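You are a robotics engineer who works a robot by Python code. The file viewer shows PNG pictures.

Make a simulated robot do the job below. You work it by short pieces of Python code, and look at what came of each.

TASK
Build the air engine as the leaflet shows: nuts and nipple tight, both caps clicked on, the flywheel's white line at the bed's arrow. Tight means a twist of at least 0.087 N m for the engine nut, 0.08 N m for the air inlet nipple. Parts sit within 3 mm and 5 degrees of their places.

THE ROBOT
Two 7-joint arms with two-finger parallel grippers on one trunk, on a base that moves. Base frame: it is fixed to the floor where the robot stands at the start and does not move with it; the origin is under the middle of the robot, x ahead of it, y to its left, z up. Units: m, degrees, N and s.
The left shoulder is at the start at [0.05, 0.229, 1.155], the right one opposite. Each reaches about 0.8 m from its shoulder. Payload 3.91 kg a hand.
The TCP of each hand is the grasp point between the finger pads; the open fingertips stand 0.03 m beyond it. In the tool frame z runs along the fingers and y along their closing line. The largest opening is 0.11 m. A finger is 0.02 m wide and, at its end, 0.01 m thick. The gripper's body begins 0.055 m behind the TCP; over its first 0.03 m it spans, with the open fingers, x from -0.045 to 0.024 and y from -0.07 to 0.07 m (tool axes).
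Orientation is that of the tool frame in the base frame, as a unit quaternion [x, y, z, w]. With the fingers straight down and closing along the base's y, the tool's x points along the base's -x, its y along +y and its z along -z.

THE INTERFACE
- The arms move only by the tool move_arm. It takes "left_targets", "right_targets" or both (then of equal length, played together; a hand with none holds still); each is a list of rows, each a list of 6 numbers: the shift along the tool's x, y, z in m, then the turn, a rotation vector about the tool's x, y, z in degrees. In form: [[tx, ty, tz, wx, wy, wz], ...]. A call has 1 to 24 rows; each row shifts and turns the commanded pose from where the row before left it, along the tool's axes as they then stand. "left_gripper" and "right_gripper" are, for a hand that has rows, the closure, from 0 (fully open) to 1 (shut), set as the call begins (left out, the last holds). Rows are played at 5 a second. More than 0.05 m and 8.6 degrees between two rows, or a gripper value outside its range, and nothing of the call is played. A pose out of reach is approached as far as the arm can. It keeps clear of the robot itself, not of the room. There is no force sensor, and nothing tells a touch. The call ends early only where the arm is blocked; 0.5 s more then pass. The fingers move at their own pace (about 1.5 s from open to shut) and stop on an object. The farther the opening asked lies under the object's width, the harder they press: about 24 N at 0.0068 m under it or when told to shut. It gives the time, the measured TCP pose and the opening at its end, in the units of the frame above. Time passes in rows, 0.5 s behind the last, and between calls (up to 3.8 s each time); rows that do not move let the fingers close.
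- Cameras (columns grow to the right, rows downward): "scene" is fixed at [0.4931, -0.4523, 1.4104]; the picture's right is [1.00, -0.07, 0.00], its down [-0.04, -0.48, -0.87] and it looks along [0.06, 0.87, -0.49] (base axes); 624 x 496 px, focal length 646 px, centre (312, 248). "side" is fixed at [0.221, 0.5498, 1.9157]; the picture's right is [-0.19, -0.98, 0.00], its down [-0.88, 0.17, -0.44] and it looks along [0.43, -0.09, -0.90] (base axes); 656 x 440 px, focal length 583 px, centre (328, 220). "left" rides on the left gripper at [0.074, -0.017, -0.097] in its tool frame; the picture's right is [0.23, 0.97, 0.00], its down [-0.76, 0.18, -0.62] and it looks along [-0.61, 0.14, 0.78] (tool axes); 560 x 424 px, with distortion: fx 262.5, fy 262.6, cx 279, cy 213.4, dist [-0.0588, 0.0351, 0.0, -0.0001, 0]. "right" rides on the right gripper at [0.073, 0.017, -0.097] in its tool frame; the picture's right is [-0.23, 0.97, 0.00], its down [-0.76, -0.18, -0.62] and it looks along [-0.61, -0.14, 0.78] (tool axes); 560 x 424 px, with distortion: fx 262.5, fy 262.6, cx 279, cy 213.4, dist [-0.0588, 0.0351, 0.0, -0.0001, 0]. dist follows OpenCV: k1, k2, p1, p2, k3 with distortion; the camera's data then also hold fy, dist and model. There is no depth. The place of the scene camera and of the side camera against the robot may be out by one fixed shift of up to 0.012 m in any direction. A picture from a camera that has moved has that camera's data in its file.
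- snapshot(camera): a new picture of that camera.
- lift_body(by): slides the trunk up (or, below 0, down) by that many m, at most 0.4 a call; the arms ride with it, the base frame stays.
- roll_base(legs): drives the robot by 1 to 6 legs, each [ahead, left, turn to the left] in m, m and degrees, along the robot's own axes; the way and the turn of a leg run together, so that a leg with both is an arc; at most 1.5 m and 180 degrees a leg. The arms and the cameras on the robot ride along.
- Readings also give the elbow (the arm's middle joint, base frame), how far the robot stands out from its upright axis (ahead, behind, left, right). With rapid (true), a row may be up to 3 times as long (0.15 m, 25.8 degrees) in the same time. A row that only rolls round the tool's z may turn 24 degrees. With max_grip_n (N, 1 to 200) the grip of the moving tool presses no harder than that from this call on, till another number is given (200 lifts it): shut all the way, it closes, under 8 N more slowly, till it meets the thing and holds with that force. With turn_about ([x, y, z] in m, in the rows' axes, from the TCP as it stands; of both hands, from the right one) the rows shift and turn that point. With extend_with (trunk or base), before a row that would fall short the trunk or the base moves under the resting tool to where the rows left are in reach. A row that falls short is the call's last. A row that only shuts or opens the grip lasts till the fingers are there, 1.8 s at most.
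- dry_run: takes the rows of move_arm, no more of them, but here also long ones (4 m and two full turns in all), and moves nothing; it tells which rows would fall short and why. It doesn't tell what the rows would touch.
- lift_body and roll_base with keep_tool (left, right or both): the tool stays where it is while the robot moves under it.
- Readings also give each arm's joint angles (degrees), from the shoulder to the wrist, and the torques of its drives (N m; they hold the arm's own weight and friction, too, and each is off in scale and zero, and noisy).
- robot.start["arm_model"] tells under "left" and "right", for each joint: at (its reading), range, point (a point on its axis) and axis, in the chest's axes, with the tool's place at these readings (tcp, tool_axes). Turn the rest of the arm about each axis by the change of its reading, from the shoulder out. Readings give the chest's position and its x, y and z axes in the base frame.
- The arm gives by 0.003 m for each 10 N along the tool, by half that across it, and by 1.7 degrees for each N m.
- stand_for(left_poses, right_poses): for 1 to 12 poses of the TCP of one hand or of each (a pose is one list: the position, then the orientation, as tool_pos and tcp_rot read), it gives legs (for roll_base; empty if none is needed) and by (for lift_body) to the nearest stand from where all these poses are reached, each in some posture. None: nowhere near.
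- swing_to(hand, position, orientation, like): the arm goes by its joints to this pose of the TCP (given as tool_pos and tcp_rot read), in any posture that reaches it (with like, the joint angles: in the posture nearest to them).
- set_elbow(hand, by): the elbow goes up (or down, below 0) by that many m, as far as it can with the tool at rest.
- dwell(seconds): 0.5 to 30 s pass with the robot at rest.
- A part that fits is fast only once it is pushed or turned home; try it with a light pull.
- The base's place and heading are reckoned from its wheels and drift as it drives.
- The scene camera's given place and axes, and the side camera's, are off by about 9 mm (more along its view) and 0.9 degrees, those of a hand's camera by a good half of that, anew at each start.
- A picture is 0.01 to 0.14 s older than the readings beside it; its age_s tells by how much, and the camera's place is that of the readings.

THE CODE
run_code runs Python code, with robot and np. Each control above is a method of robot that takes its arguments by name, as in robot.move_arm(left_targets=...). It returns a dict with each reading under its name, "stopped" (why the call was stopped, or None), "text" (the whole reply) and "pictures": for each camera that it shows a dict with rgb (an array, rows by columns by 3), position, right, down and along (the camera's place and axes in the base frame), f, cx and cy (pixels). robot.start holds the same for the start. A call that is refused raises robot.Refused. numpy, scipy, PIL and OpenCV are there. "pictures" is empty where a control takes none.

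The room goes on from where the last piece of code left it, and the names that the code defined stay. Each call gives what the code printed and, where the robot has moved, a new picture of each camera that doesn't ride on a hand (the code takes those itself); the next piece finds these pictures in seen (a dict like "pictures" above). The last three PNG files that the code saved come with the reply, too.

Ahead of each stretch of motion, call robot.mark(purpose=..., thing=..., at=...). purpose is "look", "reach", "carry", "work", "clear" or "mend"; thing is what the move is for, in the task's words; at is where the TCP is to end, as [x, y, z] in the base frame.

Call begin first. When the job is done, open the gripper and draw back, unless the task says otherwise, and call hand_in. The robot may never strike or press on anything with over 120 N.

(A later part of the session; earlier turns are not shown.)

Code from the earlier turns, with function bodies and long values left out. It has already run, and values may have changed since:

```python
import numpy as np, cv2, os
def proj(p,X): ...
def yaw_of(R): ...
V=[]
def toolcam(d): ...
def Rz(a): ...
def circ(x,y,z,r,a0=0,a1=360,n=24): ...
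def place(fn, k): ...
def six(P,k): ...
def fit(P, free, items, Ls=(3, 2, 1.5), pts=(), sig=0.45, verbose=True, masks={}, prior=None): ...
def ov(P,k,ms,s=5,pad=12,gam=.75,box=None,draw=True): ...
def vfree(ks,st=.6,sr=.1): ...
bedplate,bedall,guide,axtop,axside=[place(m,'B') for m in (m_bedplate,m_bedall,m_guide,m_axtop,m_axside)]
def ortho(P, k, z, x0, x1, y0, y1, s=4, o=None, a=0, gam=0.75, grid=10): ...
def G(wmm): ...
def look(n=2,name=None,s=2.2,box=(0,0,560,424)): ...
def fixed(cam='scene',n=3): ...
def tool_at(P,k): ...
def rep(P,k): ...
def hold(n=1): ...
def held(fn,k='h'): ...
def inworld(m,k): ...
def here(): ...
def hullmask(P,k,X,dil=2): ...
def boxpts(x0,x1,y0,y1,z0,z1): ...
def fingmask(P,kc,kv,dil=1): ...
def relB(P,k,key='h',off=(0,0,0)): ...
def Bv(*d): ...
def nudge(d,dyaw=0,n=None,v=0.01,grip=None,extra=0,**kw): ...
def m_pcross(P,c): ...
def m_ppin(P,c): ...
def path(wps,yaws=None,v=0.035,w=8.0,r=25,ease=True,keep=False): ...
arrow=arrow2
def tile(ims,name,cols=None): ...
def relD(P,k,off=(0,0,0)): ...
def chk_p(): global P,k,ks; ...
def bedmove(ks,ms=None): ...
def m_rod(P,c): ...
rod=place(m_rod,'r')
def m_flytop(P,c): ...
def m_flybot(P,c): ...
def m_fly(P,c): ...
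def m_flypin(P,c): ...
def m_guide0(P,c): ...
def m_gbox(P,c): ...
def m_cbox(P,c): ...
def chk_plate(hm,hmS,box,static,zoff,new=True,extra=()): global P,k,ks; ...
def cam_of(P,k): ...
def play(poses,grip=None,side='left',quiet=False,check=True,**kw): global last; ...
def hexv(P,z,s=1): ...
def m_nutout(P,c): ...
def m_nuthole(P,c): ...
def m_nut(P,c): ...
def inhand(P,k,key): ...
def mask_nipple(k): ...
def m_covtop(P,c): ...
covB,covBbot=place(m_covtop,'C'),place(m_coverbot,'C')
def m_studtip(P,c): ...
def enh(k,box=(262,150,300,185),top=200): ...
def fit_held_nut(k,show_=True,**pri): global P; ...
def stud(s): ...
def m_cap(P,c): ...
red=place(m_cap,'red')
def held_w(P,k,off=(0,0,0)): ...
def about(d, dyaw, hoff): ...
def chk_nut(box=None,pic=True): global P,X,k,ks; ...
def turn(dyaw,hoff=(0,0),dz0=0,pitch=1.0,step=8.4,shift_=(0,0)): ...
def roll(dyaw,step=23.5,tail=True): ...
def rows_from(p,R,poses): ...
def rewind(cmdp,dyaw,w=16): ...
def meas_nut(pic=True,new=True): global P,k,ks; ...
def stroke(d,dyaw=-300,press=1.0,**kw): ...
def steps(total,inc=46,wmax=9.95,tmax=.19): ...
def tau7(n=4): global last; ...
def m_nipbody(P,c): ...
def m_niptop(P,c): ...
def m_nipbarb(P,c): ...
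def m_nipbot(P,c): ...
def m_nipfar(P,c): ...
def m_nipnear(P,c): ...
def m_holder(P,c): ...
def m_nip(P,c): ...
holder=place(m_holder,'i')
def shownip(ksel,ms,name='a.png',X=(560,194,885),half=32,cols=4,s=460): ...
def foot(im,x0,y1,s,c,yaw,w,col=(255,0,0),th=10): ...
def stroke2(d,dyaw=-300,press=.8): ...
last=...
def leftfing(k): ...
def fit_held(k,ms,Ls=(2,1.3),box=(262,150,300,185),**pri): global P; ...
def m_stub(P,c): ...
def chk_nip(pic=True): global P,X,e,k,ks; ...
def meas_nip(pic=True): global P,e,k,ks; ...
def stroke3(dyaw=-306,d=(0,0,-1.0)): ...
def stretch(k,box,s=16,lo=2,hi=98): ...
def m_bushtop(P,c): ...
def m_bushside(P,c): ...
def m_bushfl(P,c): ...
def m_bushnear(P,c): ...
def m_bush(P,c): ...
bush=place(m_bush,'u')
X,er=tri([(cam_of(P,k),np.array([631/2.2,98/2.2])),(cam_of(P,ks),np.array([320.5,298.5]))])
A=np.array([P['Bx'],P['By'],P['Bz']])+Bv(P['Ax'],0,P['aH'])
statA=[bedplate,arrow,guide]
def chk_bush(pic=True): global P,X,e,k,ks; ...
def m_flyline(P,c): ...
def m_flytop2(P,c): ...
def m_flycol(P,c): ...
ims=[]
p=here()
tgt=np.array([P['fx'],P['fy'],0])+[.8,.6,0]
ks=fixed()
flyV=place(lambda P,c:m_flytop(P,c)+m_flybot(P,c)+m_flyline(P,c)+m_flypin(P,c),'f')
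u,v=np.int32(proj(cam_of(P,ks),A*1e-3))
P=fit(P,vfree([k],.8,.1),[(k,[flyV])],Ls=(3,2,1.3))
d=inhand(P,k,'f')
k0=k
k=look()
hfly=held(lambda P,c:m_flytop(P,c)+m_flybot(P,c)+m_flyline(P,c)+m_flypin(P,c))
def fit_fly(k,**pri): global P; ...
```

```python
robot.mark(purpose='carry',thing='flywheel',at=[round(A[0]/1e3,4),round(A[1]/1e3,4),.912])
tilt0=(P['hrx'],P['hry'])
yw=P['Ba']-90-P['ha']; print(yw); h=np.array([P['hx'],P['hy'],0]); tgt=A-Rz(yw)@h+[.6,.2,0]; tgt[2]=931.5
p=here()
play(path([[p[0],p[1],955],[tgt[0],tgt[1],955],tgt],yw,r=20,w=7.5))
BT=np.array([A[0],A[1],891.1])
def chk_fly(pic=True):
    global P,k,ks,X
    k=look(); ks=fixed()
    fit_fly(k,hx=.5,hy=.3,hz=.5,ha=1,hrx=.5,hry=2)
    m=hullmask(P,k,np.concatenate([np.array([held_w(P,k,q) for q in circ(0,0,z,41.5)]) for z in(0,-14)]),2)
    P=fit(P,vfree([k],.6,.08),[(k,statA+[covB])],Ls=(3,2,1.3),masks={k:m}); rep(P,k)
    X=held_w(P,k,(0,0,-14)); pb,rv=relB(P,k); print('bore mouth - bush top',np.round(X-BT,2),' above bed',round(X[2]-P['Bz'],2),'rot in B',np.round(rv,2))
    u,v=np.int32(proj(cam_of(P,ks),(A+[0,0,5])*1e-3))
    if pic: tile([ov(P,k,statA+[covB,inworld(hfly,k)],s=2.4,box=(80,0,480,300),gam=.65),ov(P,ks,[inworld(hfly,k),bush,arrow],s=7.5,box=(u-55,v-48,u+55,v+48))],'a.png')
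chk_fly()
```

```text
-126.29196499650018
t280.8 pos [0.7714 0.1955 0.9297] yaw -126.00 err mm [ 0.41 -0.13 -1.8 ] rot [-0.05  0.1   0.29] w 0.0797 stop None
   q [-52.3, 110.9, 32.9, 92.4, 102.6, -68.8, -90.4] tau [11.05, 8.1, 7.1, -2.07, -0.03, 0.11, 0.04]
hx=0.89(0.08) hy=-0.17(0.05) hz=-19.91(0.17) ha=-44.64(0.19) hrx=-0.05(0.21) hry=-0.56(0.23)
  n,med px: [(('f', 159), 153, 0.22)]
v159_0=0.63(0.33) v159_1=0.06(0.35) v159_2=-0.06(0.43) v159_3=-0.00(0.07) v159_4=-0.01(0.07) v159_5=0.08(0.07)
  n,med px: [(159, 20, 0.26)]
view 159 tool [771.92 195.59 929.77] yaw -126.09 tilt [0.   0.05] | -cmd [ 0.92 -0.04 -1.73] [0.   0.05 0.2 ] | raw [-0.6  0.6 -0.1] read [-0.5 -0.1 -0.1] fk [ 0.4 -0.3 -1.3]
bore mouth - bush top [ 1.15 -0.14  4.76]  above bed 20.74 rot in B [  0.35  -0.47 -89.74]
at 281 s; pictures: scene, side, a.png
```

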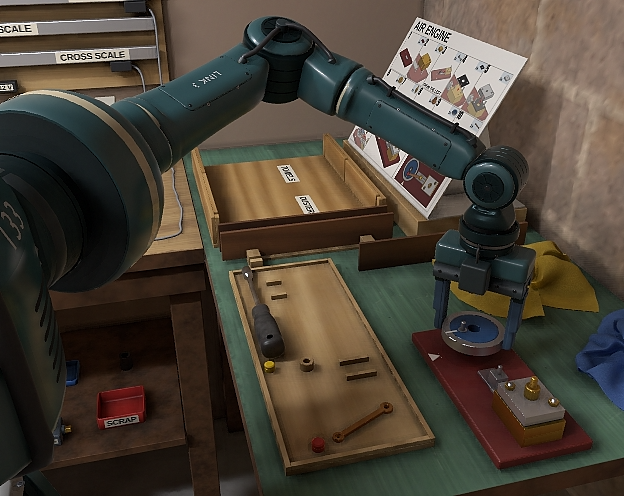

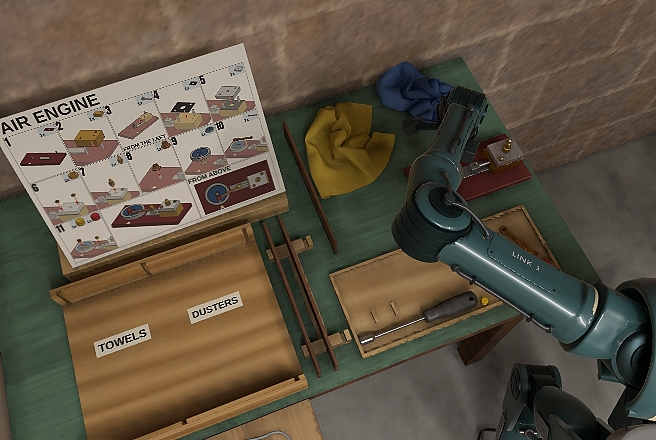

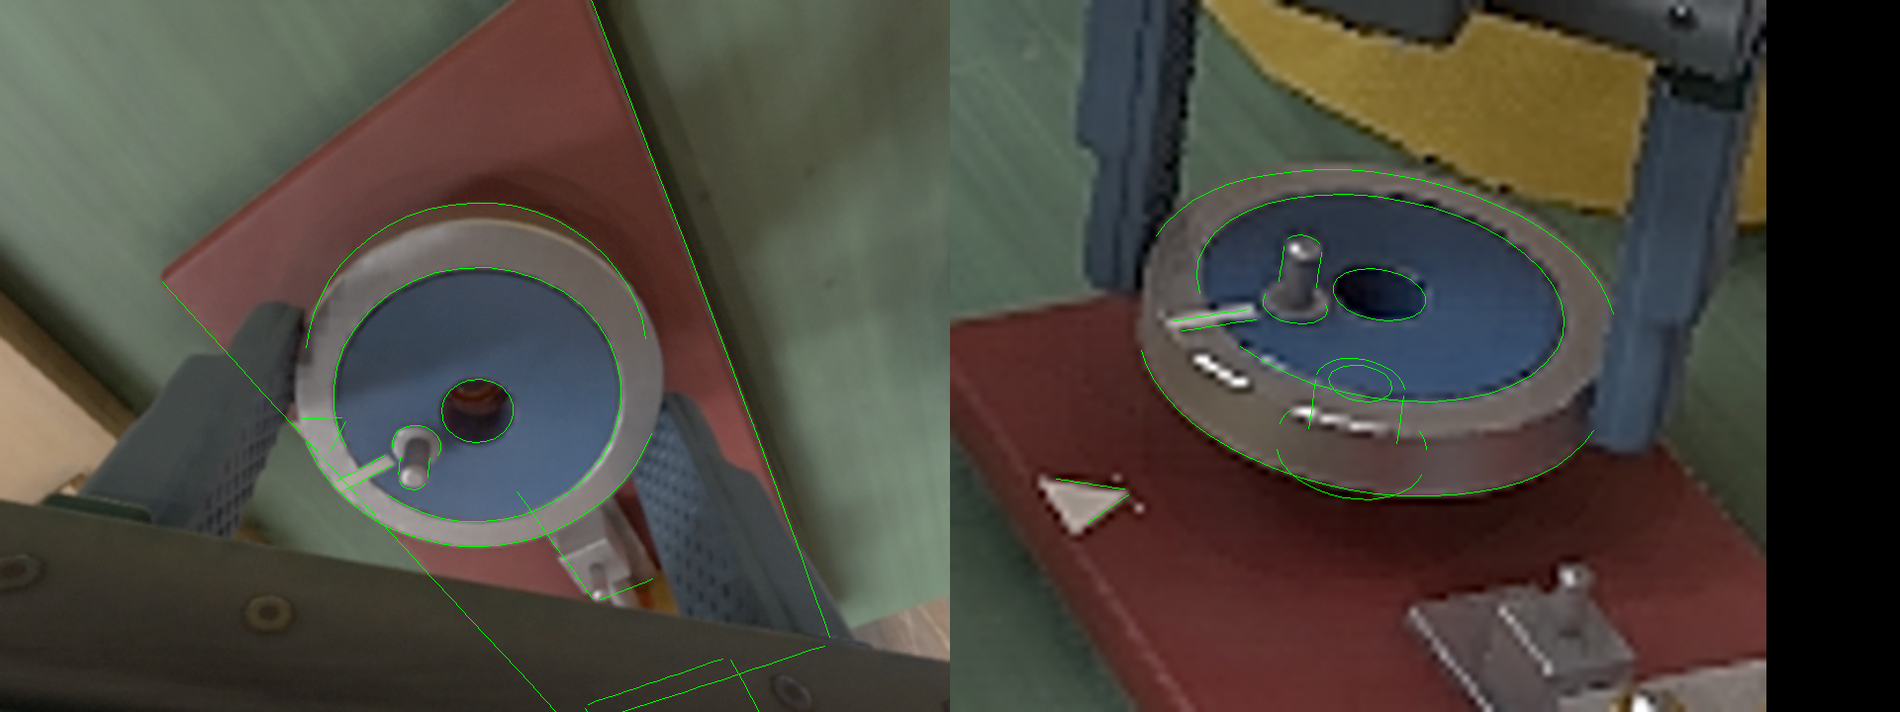

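```python
nudge([-.8,0,-3.8],dyaw=-.2,n=2)
chk_fly()
def scene_fly():
    global P
    X=held_w(P,k); P.update(fx=X[0],fy=X[1],fz=X[2],fa=-171,frx=0,fry=0)
    Q=fit(P,dict(fx=2,fy=2,fz=.3,fa=3,frx=.5,fry=.5),[(ks,[flyV])],Ls=(2,1.3),masks={ks:fingmask(P,ks,k,0)&0}); return Q
Q=scene_fly()
```

```text
t281.4 pos [0.77   0.1948 0.9264] yaw -126.61 err mm [-0.19 -0.83 -1.3 ] rot [-0.    0.26 -0.12] w 0.0797 stop None
   q [-52.6, 110.8, 32.7, 92.5, 102.4, -68.4, -90.7] tau [11.03, 7.27, 6.8, -1.32, -0.14, 0.09, 0.01]
hx=0.87(0.08) hy=-0.17(0.05) hz=-19.85(0.17) ha=-44.67(0.20) hrx=-0.09(0.21) hry=-0.56(0.23)
  n,med px: [(('f', 160), 149, 0.25)]
v160_0=0.57(0.34) v160_1=-0.24(0.37) v160_2=-0.39(0.46) v160_3=0.03(0.07) v160_4=-0.02(0.07) v160_5=0.04(0.07)
  n,med px: [(160, 20, 0.33)]
view 160 tool [770.99 194.94 925.78] yaw -126.52 tilt [-0.    0.17] | -cmd [ 0.8  -0.69 -1.92] [-0.    0.17 -0.03] | raw [-0.4 -0.3 -0.8] read [-1.  -0.1  0.6] fk [ 0.4  1.1 -0.7]
bore mouth - bush top [ 0.14 -0.76  0.83]  above bed 16.8 rot in B [  0.3   -0.63 -90.2 ]
fx=770.63(0.19) fy=196.14(0.40) fz=906.06(0.29) fa=-168.93(0.64) frx=0.54(0.22) fry=-0.13(0.25)
  n,med px: [('scene_81', 157, 0.2)]
at 281 s; pictures: scene, side, a.png
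```

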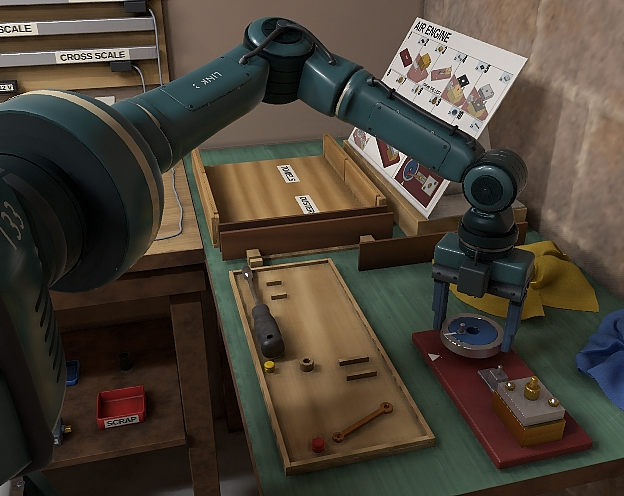

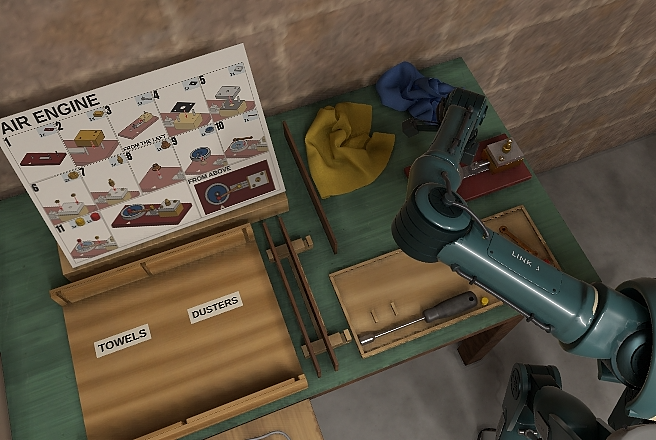

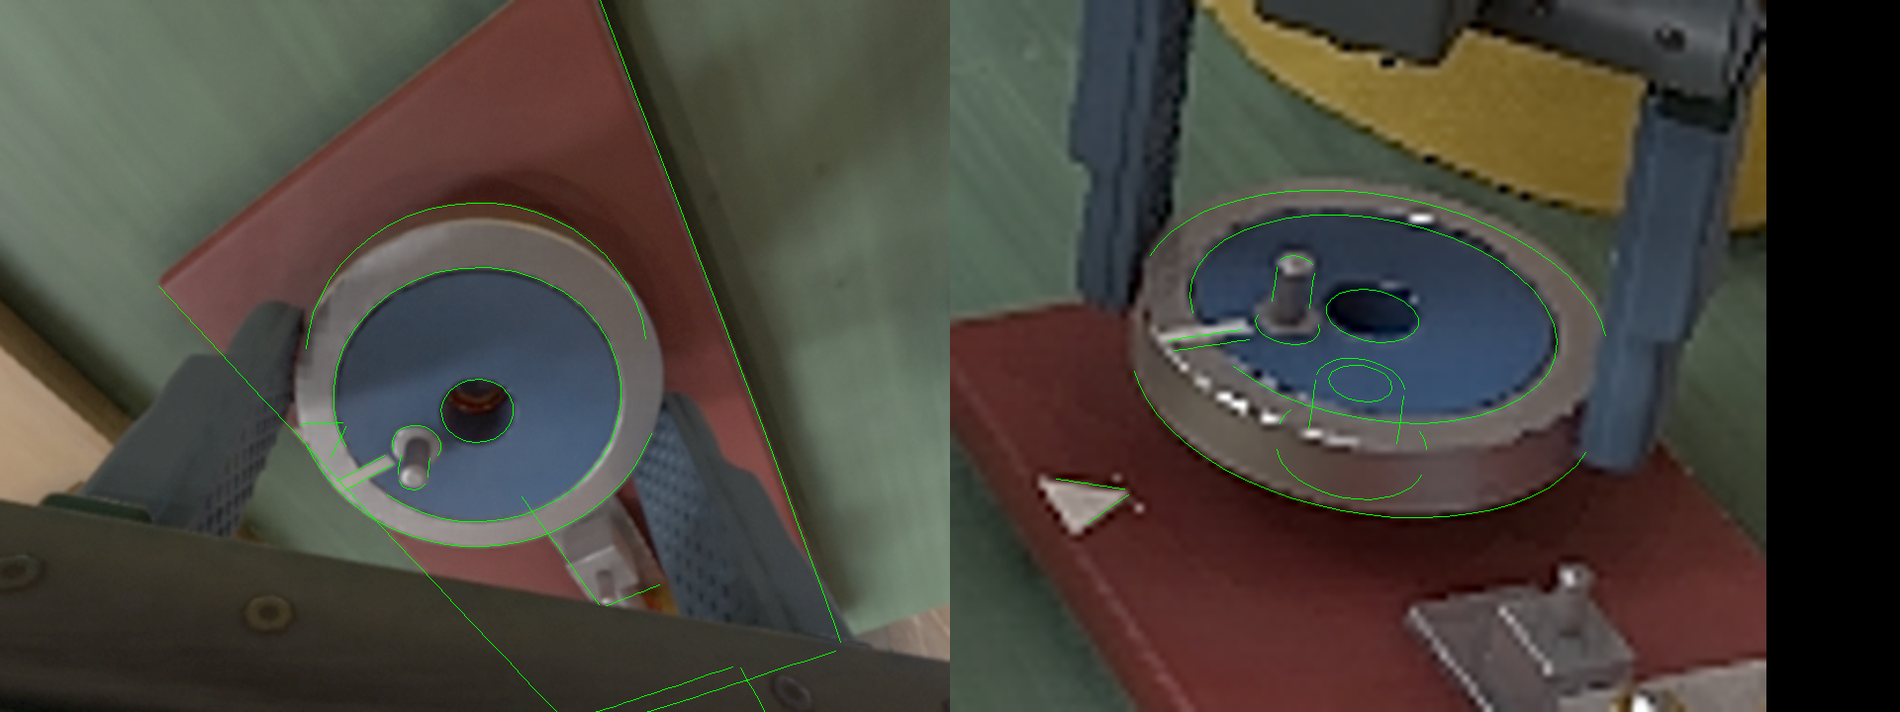

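```python
z0=last['left_tool_pos'][2]*1e3
nudge([0,.3,-6.5],n=3)
dz=z0-last['left_tool_pos'][2]*1e3; print('went',dz)
if dz>4.8:
    nudge([0,0,-10.5],n=3)
chk_fly()
```

```text
t282.4 pos [0.7689 0.1947 0.9215] yaw -126.61 err mm [-1.29 -1.23  0.3 ] rot [-0.1   0.2  -0.12] w 0.0797 stop None
   q [-53.1, 110.8, 32.5, 92.7, 102.2, -67.6, -90.6] tau [10.72, 6.67, 6.63, -1.22, -0.18, 0.02, 0.01]
went 4.899999999999977
t283.2 pos [0.7699 0.196  0.9124] yaw -126.41 err mm [-0.29  0.07  1.7 ] rot [-0.1  -0.05  0.08] w 0.0797 stop None
   q [-53.0, 112.5, 29.0, 92.2, 103.9, -64.0, -91.1] tau [9.1, 7.0, 5.42, -1.65, -0.16, 0.25, 0.01]
hx=0.97(0.09) hy=-0.20(0.05) hz=-19.87(0.18) ha=-44.66(0.22) hrx=-0.08(0.22) hry=-0.35(0.23)
  n,med px: [(('f', 161), 148, 0.2)]
v161_0=-0.02(0.28) v161_1=-0.06(0.29) v161_2=0.25(0.31) v161_3=0.01(0.07) v161_4=-0.07(0.07) v161_5=0.04(0.07)
  n,med px: [(161, 21, 0.34)]
view 161 tool [770.09 196.17 911.95] yaw -126.52 tilt [-0.07 -0.01] | -cmd [-0.1   0.25  1.25] [-0.07 -0.01 -0.03] | raw [0.5 0.2 0. ] read [-0.2 -0.2  0.5] fk [-0.1 -0.6  0.8]
bore mouth - bush top [ -0.71   0.41 -13.02]  above bed 2.96 rot in B [  0.26  -0.31 -90.19]
at 283 s; pictures: scene, side, a.png
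```

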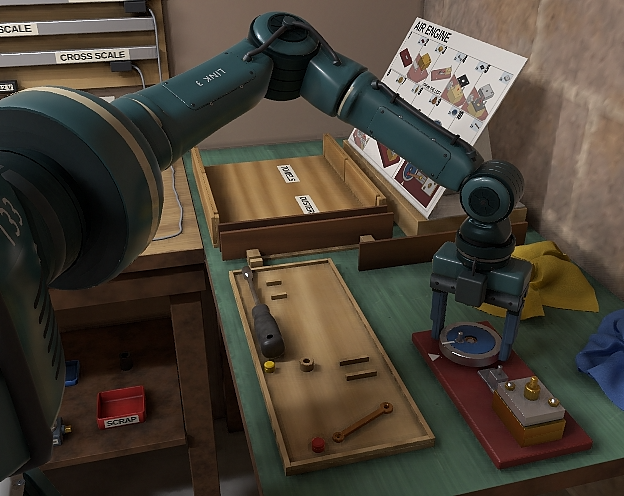

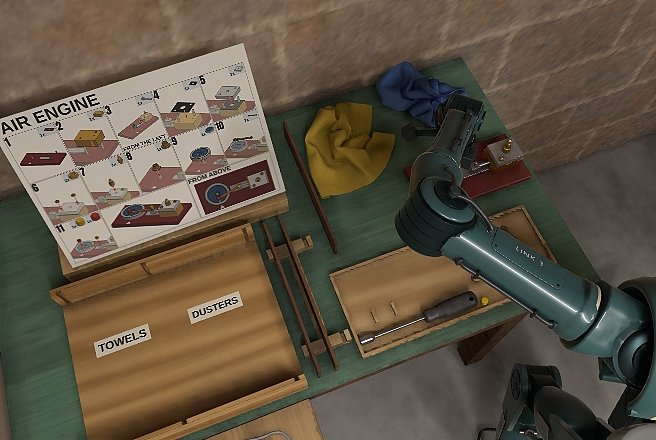

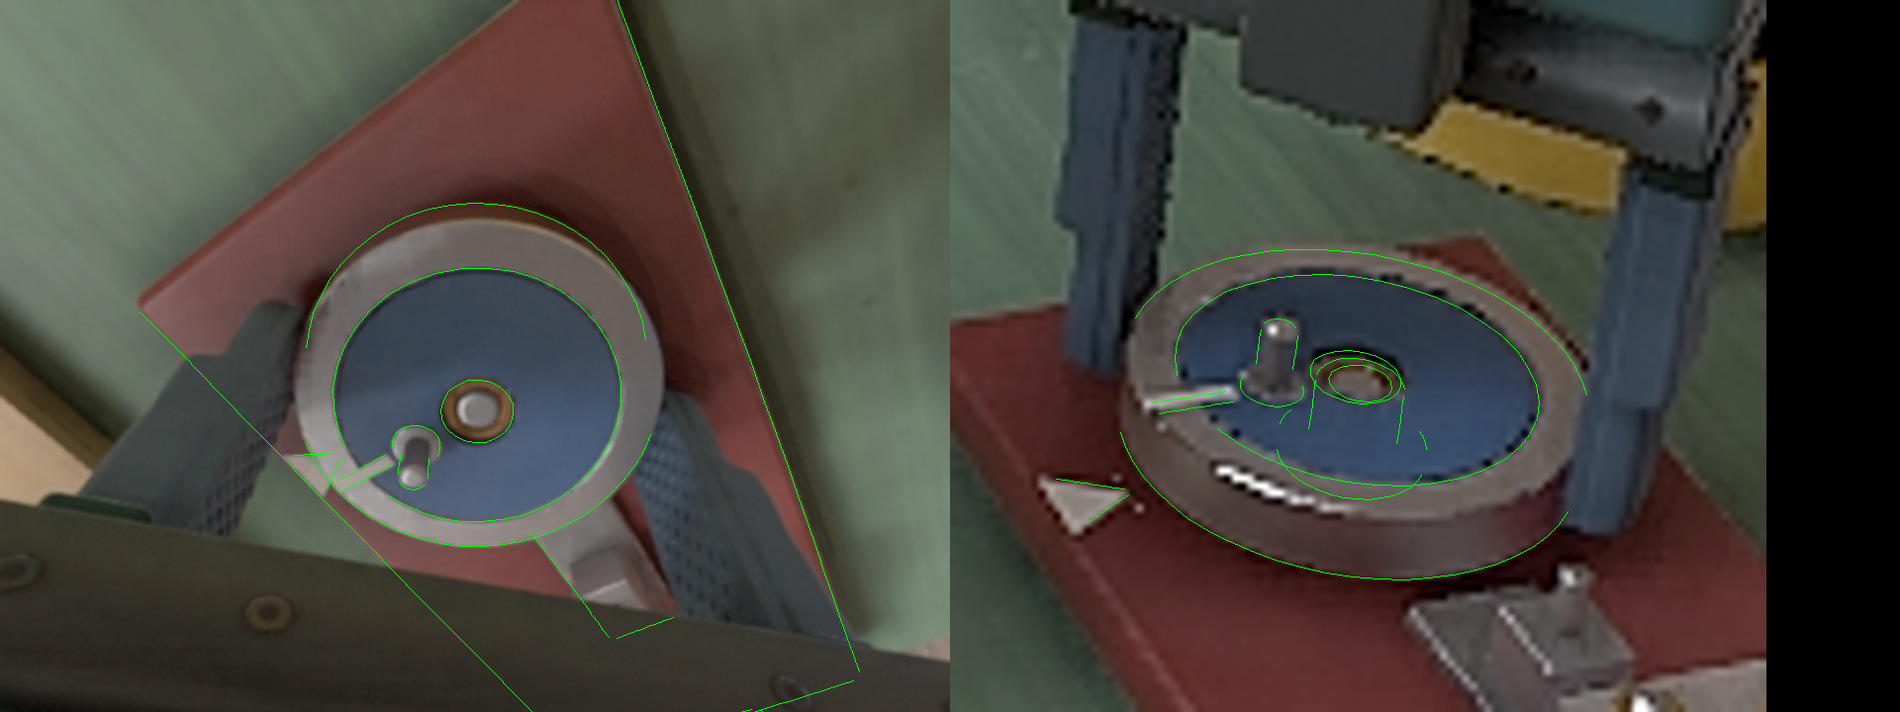

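```python
q0=np.array([P['Bx'],P['By'],P['Bz']])+Bv(-64,0,0)
P.update(qx=q0[0],qy=q0[1],qz=886.5,qa=P['Ba'])
ppinq=place(m_ppin,'q'); pcrossq=place(m_pcross,'q')
shownip([148,150,152,159,160,ks],[ppinq,pcrossq],X=(q0[0],q0[1],895),half=20,cols=3,s=600)
```

```text
at 283 s; pictures: a.png
```

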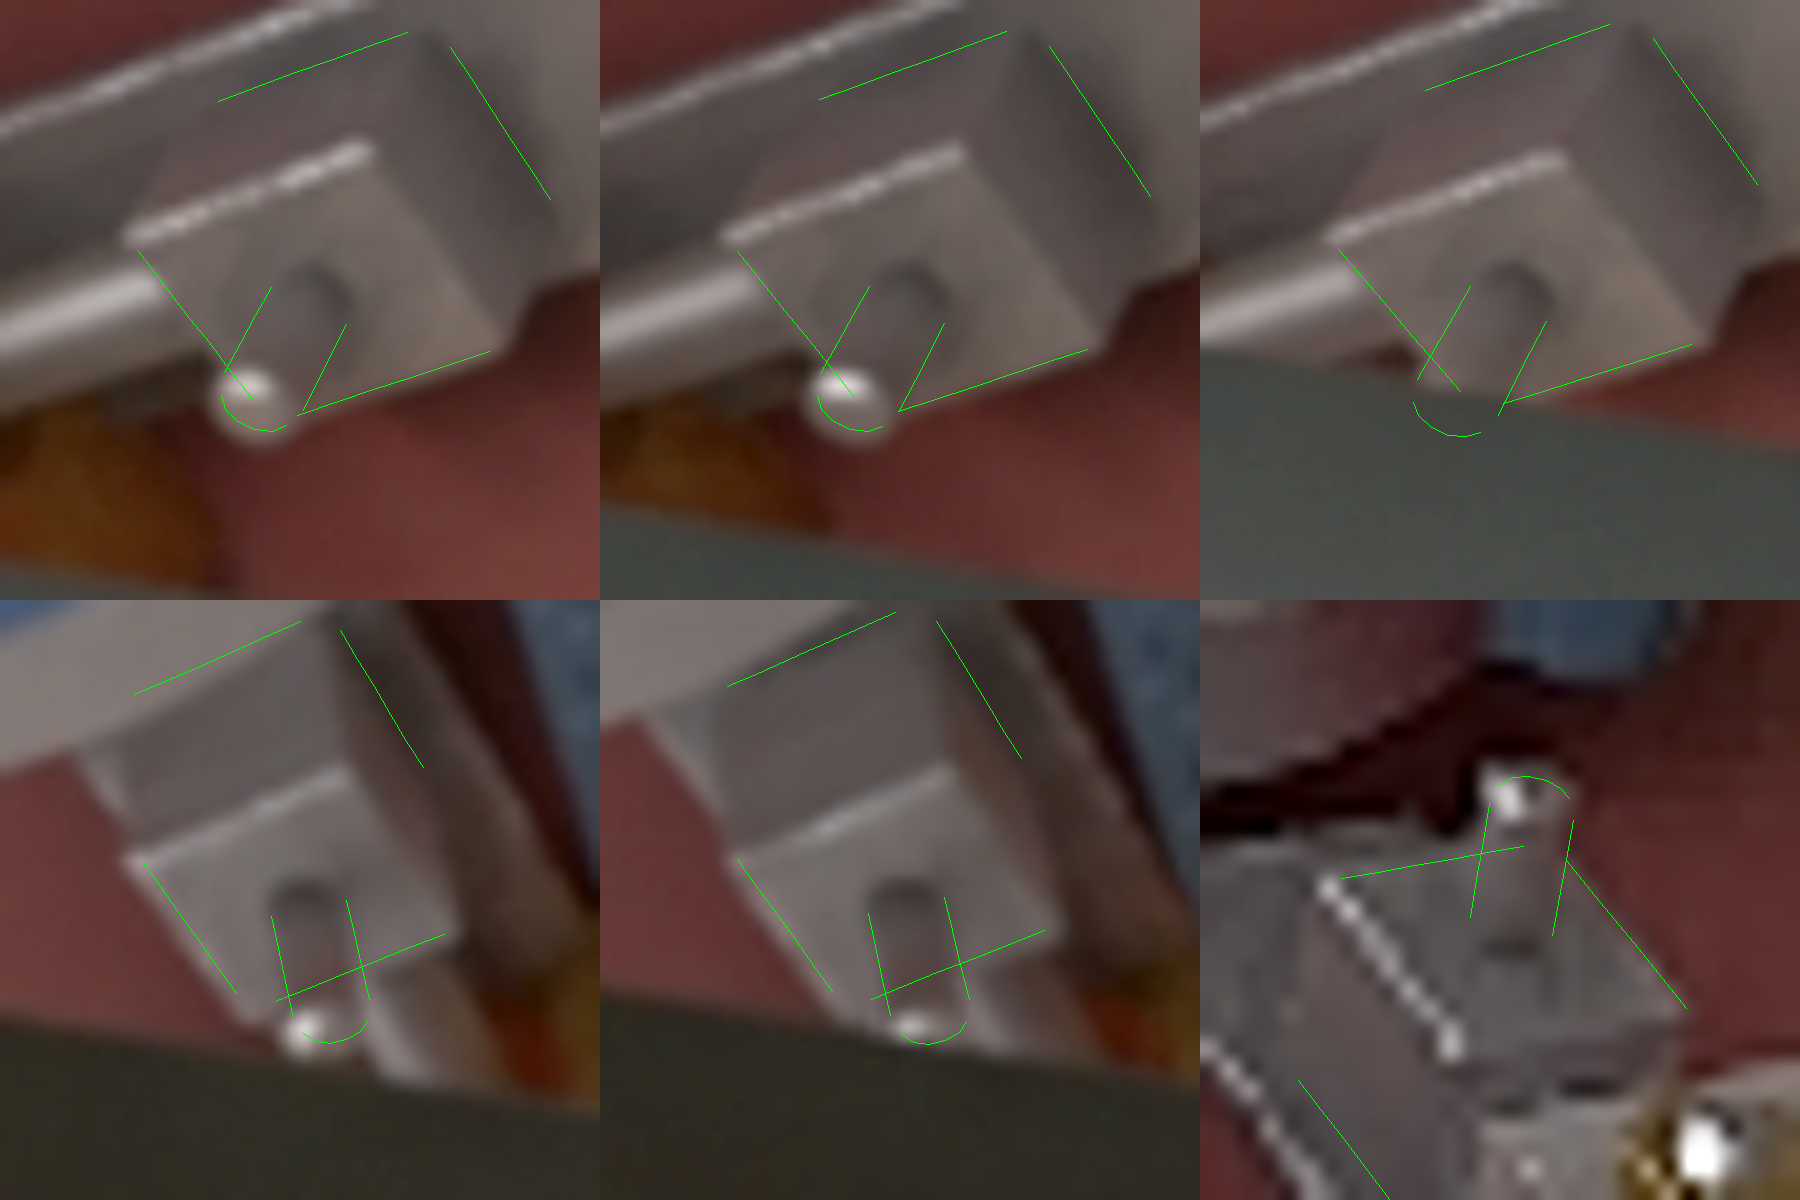

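```python
robot.mark(purpose='clear',thing='flywheel',at=[.770,.195,.945])
play(hold(1),grip=G(90),quiet=True)
p=here(); play(path([[p[0],p[1],945]],None),quiet=True)
kF=look(); ksF=fixed()
robot.mark(purpose='reach',thing='connecting rod',at=[.6095,.0837,.8975])
tgt=np.array([P['rx'],P['ry'],0])+[.8,.5,0]
play(path([[p[0]-25,p[1]-17,958],[tgt[0],tgt[1],950],[tgt[0],tgt[1],908]],P['ra']-180,r=20),grip=G(19))
k=look(name='b.png'); ks=fixed()
P=fit(P,vfree([k],.8,.1),[(k,[rod,red,holder])],Ls=(4,2,1.3)); rep(P,k); inhand(P,k,'r')
tile([ov(P,k,[rod,red],s=4.5,box=(200,40,360,250))],'a.png')
```

```text
t286.7 pos [0.6098 0.0835 0.909 ] yaw -146.65 err mm [-0.49 -0.72  1.  ] rot [ 0.33  0.1  -0.03] w 0.0183 stop None
   q [-47.5, 114.5, 25.3, 130.9, 86.6, -61.1, -68.6] tau [8.03, 4.81, 4.39, 0.66, -0.09, 0.06, 0.0]
v163_0=1.40(0.25) v163_1=0.22(0.26) v163_2=-1.06(0.24) v163_3=-0.01(0.09) v163_4=0.12(0.08) v163_5=-0.10(0.06)
  n,med px: [(163, 77, 0.36)]
view 163 tool [611.05  83.59 909.34] yaw -146.42 tilt [0.38 0.07] | -cmd [ 0.76 -0.63  1.34] [0.38 0.07 0.2 ] | raw [-1.8  1.7 -1.6] read [-1.3 -0.1 -0.3] fk [-1.4  0.1 -1.5]
r in hand [  1.33  -0.74 -38.44] angle 179.8
at 287 s; pictures: scene, side, b.png, a.png
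```

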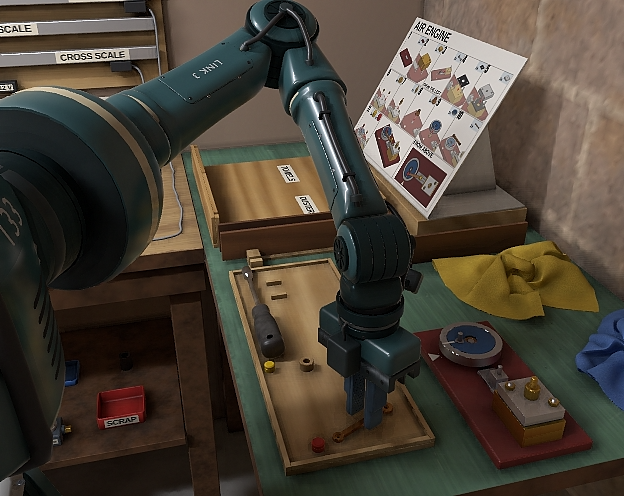

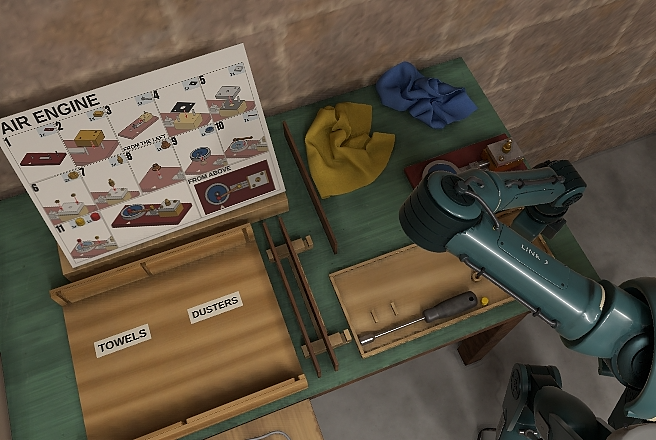

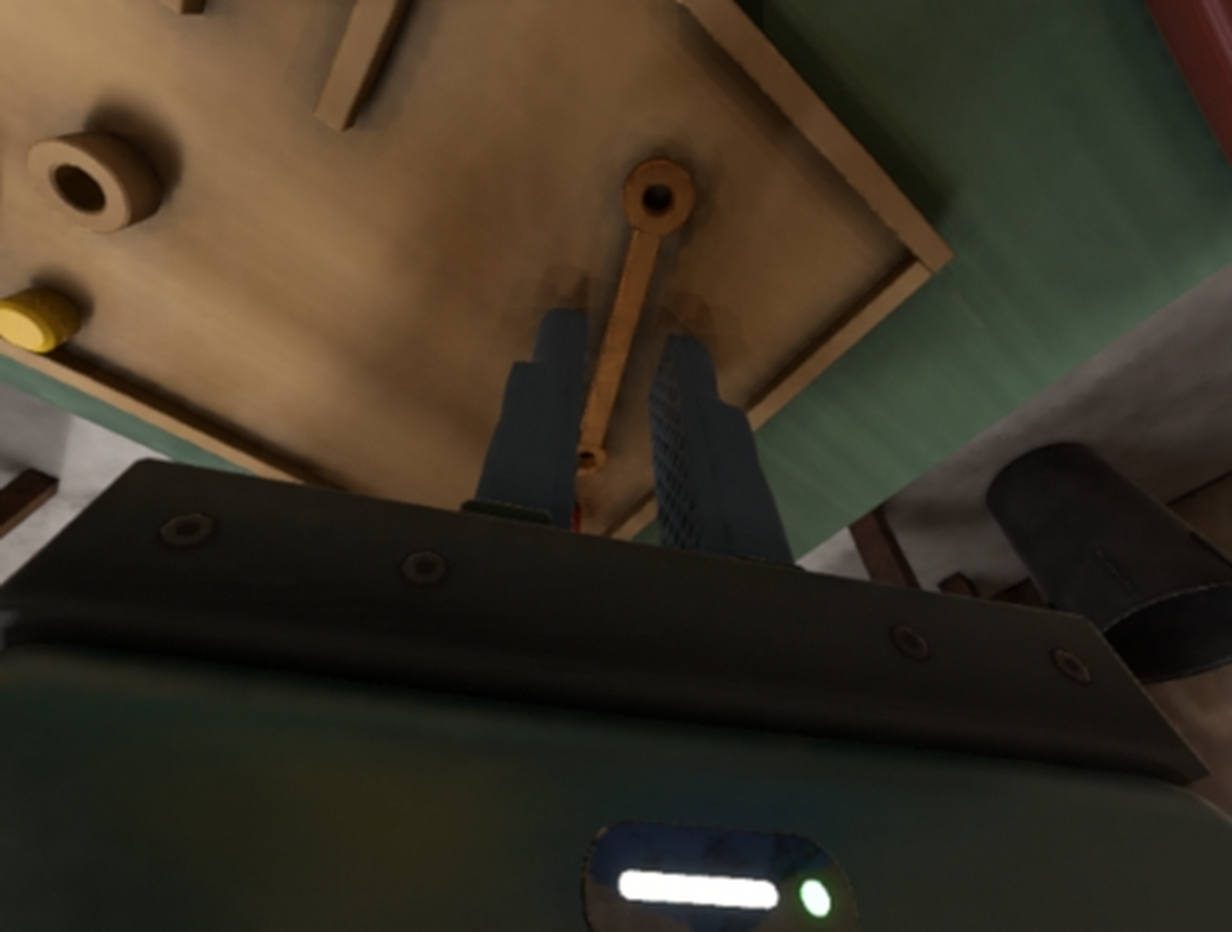

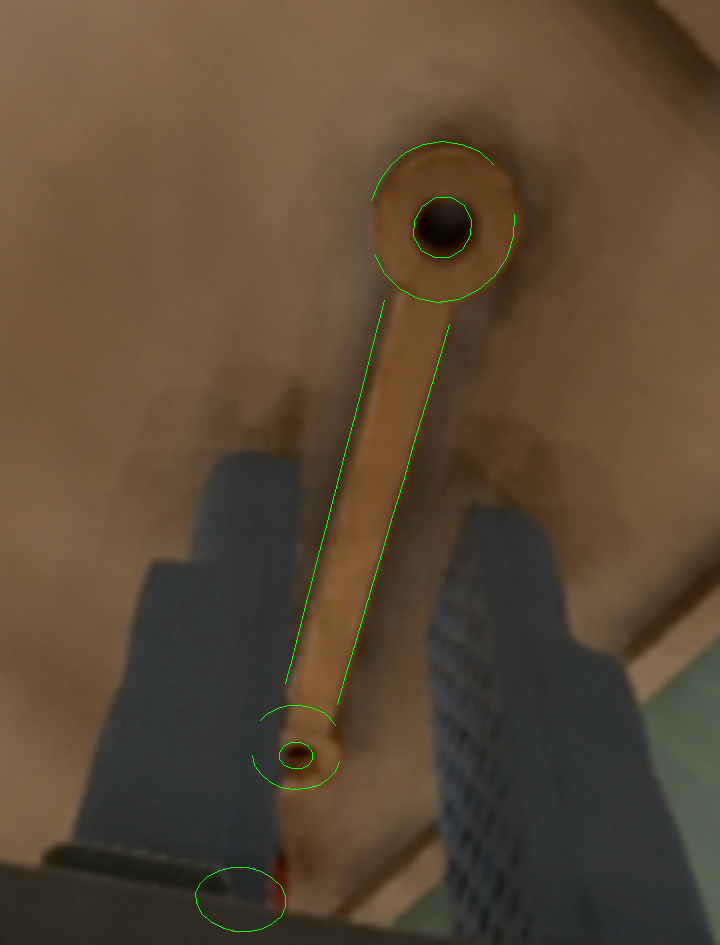

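```python
P['rW']=6.3
nudge([-.7,.2,-11.4],n=2)
k=look()
P=fit(P,vfree([k],.8,.1),[(k,[rod,holder])],Ls=(3,2,1.3)); rep(P,k); d=inhand(P,k,'r'); k0=k
tile([ov(P,k,[rod,holder],s=3.5,box=(0,30,360,260))],'a.png')
```

```text
t287.4 pos [0.612  0.0825 0.8977] yaw -146.54 err mm [ 2.41 -1.92  1.1 ] rot [ 0.25 -0.04  0.08] w 0.0183 stop None
   q [-49.6, 115.4, 25.1, 130.2, 85.0, -59.2, -67.7] tau [6.09, 4.25, 3.12, 0.49, -0.01, 0.22, 0.01]
v164_0=0.06(0.23) v164_1=0.07(0.24) v164_2=-0.42(0.20) v164_3=0.03(0.09) v164_4=-0.08(0.08) v164_5=0.10(0.06)
  n,med px: [(164, 80, 0.25)]
view 164 tool [611.36  83.24 897.99] yaw -146.58 tilt [ 0.29 -0.13] | -cmd [ 1.78 -1.19  1.39] [ 0.29 -0.13  0.04] | raw [-0.8  0.2 -0.4] read [ 0.6 -0.7 -0.3] fk [-0.6  0.3 -0. ]
r in hand [  1.42  -1.36 -27.08] angle 180.0
at 287 s; pictures: scene, side, a.png
```

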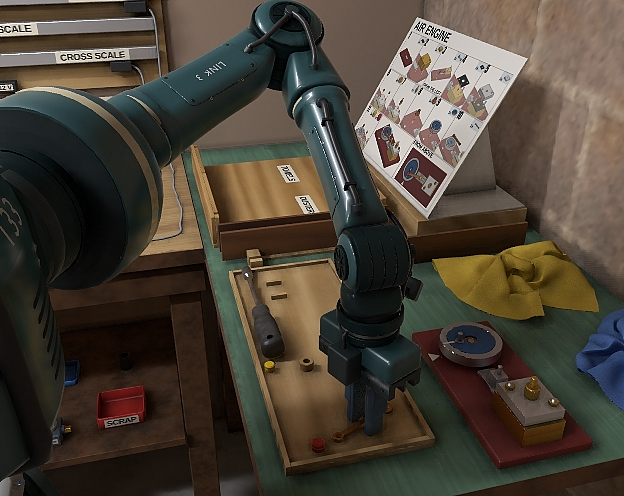

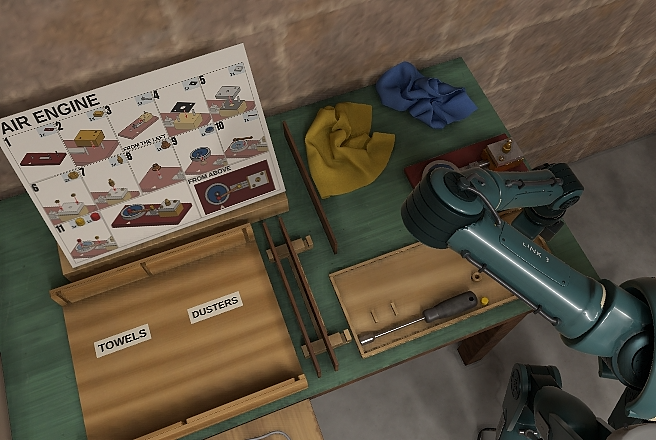

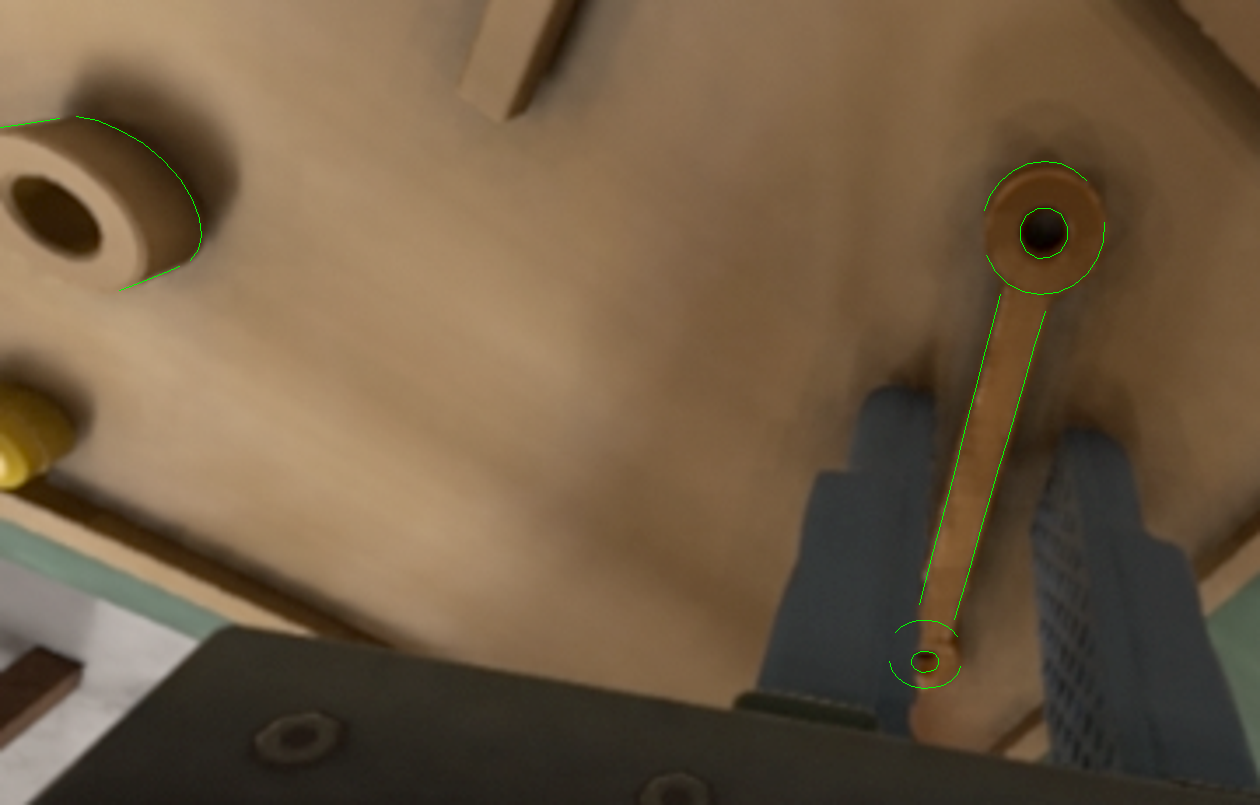

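```python
nudge([0,0,-.7],n=1,quiet=True)
play(hold(1),grip=1.0)
k=look()
P.update(hx=d[0],hy=0,hz=-26.6,ha=180,hrx=0,hry=0)
hrod=held(m_rod)
def fingm(k):
    m=np.zeros((424,560),np.uint8); tc=toolcam(six(P,'m')); w=V[k]['w']/2
    for s in(-1,1): cv2.fillConvexPoly(m,cv2.convexHull(np.int32(np.round(proj(tc,boxpts(-.01,.01,s*w,s*(w+.012),-.03,.03))))),1)
    return cv2.dilate(m,np.ones((3,3),np.uint8))
def fit_rod(k,**pri):
    global P
    P=fit(P,pri,[(('f',k),[hrod])],Ls=(2,1.3),masks={('f',k):fingm(k)})
fit_rod(k,hx=1,hy=.2,hz=.4,ha=.5,hry=1,hrx=.5)
tile([ov(P,('f',k),[hrod],s=6,box=(230,60,340,230))],'a.png')
```

```text
t288.5 pos [0.6099 0.0824 0.8982] yaw -146.54 err mm [ 0.31 -2.02  2.3 ] rot [0.11 0.03 0.08] w 0.006 stop None
   q [-49.7, 115.4, 25.2, 130.1, 85.2, -59.0, -67.9] tau [6.04, 4.98, 2.87, 0.77, 0.23, 0.17, -0.05]
hx=1.18(0.17) hy=0.05(0.14) hz=-26.70(0.38) ha=180.13(0.28) hry=-0.77(0.91) hrx=0.18(0.48)
  n,med px: [(('f', 165), 38, 0.4)]
at 289 s; pictures: scene, side, a.png
```

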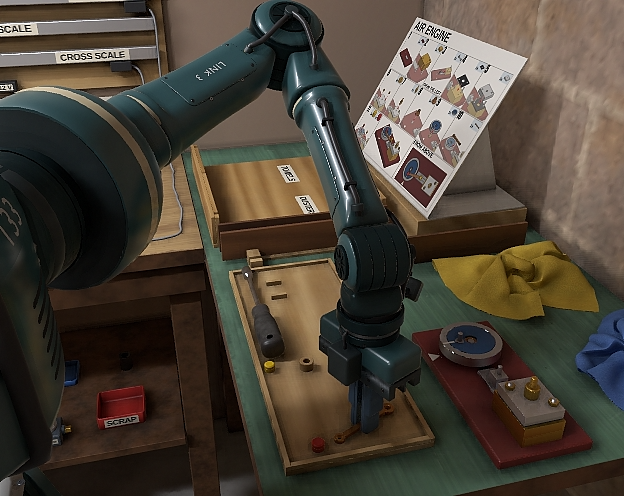

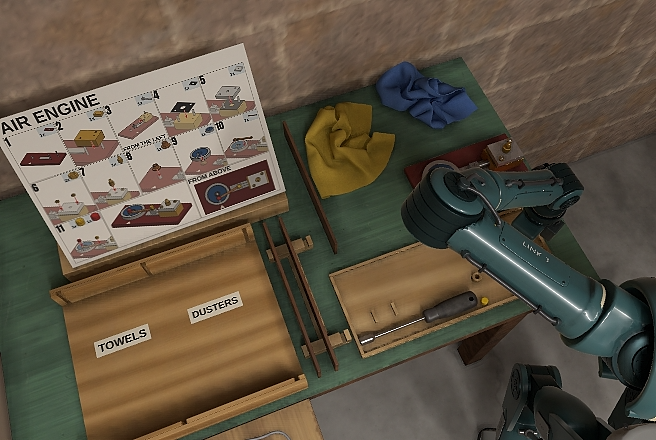

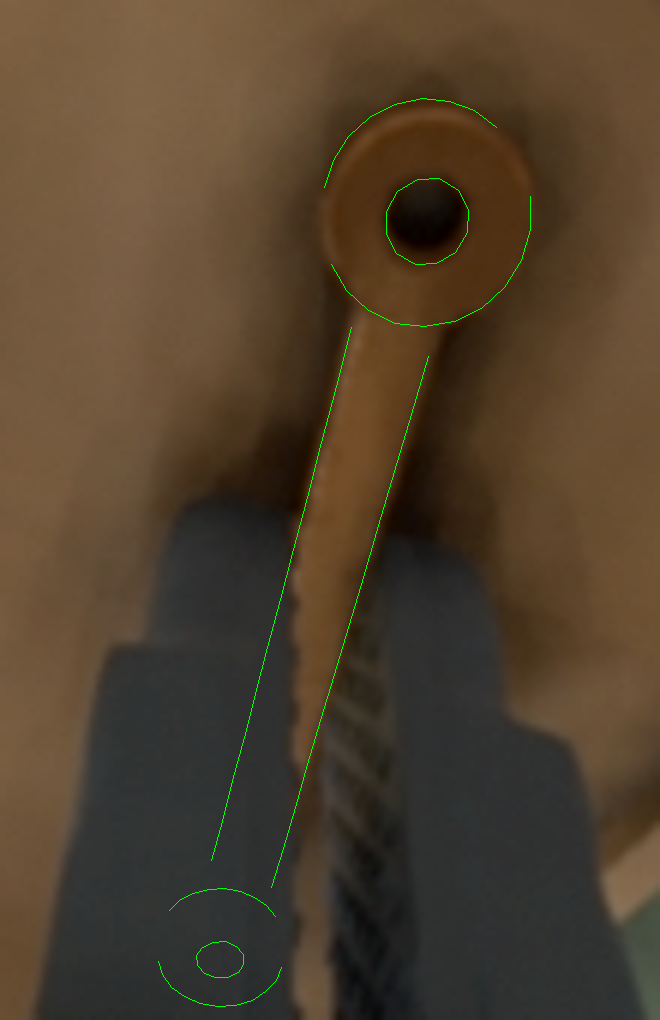

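```python
P['rW']=6.8
P.update(fx=A[0],fy=A[1],fz=892.1,fa=-171,frx=0,fry=0)
m=hullmask(P,kF,np.r_[circ(A[0],A[1],892,41),circ(A[0],A[1],878,41)],2)
P=fit(P,dict(dict(fx=.3,fy=.3,fz=.7,fa=2,qx=.7,qy=.7,qz=.3,ppH=1,fpH=1,fr=.3),**vfree([kF,148,150],.6,.08)),
  [(kF,[flyV,bedplate,ppinq,pcrossq]),(ksF,[flyV,ppinq,pcrossq]),(ks,[flyV,ppinq,pcrossq])]+[(q,statA+[ppinq,pcrossq]) for q in(148,150)],Ls=(2,1.3))
PA=np.array([P['fx'],P['fy'],P['fz']+P['fpH']])+Rz(P['fa'])@[P['fr'],0,0]; PB=np.array([P['qx'],P['qy'],P['qz']+P['ppH']])
print(PA,PB,np.linalg.norm((PA-PB)[:2]),np.degrees(np.arctan2(*(PA-PB)[1::-1])))
u,v=np.int32(proj(cam_of(P,ks),(A+[0,-20,5])*1e-3))
tile([ov(P,kF,[flyV,bedplate,ppinq,pcrossq],s=3.6,box=(160,50,420,260),gam=.65),ov(P,ks,[flyV,ppinq,pcrossq,arrow],s=8,box=(u-58,v-48,u+58,v+46))],'a.png')
```

```text
fx=769.52(0.06) fy=195.34(0.11) fz=893.15(0.09) fa=-171.52(0.16) qx=781.14(0.08) qy=123.19(0.10) qz=887.25(0.11) ppH=18.45(0.15) fpH=12.03(0.21) fr=15.96(0.09) v162_0=0.14(0.22) v162_1=-0.21(0.26) v162_2=-0.19(0.15) v162_3=0.02(0.07) v162_4=-0.02(0.07) v162_5=0.04(0.06) v148_0=1.42(0.19) v148_1=-0.04(0.22) v148_2=-0.41(0.15) v148_3=-0.01(0.07) v148_4=-0.12(0.06) v148_5=0.15(0.06) v150_0=0.94(0.20) v150_1=0.50(0.22) v150_2=-0.54(0.16) v150_3=-0.04(0.07) v150_4=-0.13(0.06) v150_5=0.16(0.06)
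  n,med px: [(162, 203, 0.21), ('scene_83', 189, 0.21), ('scene_84', 191, 0.17), (148, 101, 0.19), (150, 97, 0.27)]
[753.7356 192.9892 905.1815] [781.1358 123.1932 905.704 ] 74.9816875958145 111.43373624857486
at 289 s; pictures: a.png
```

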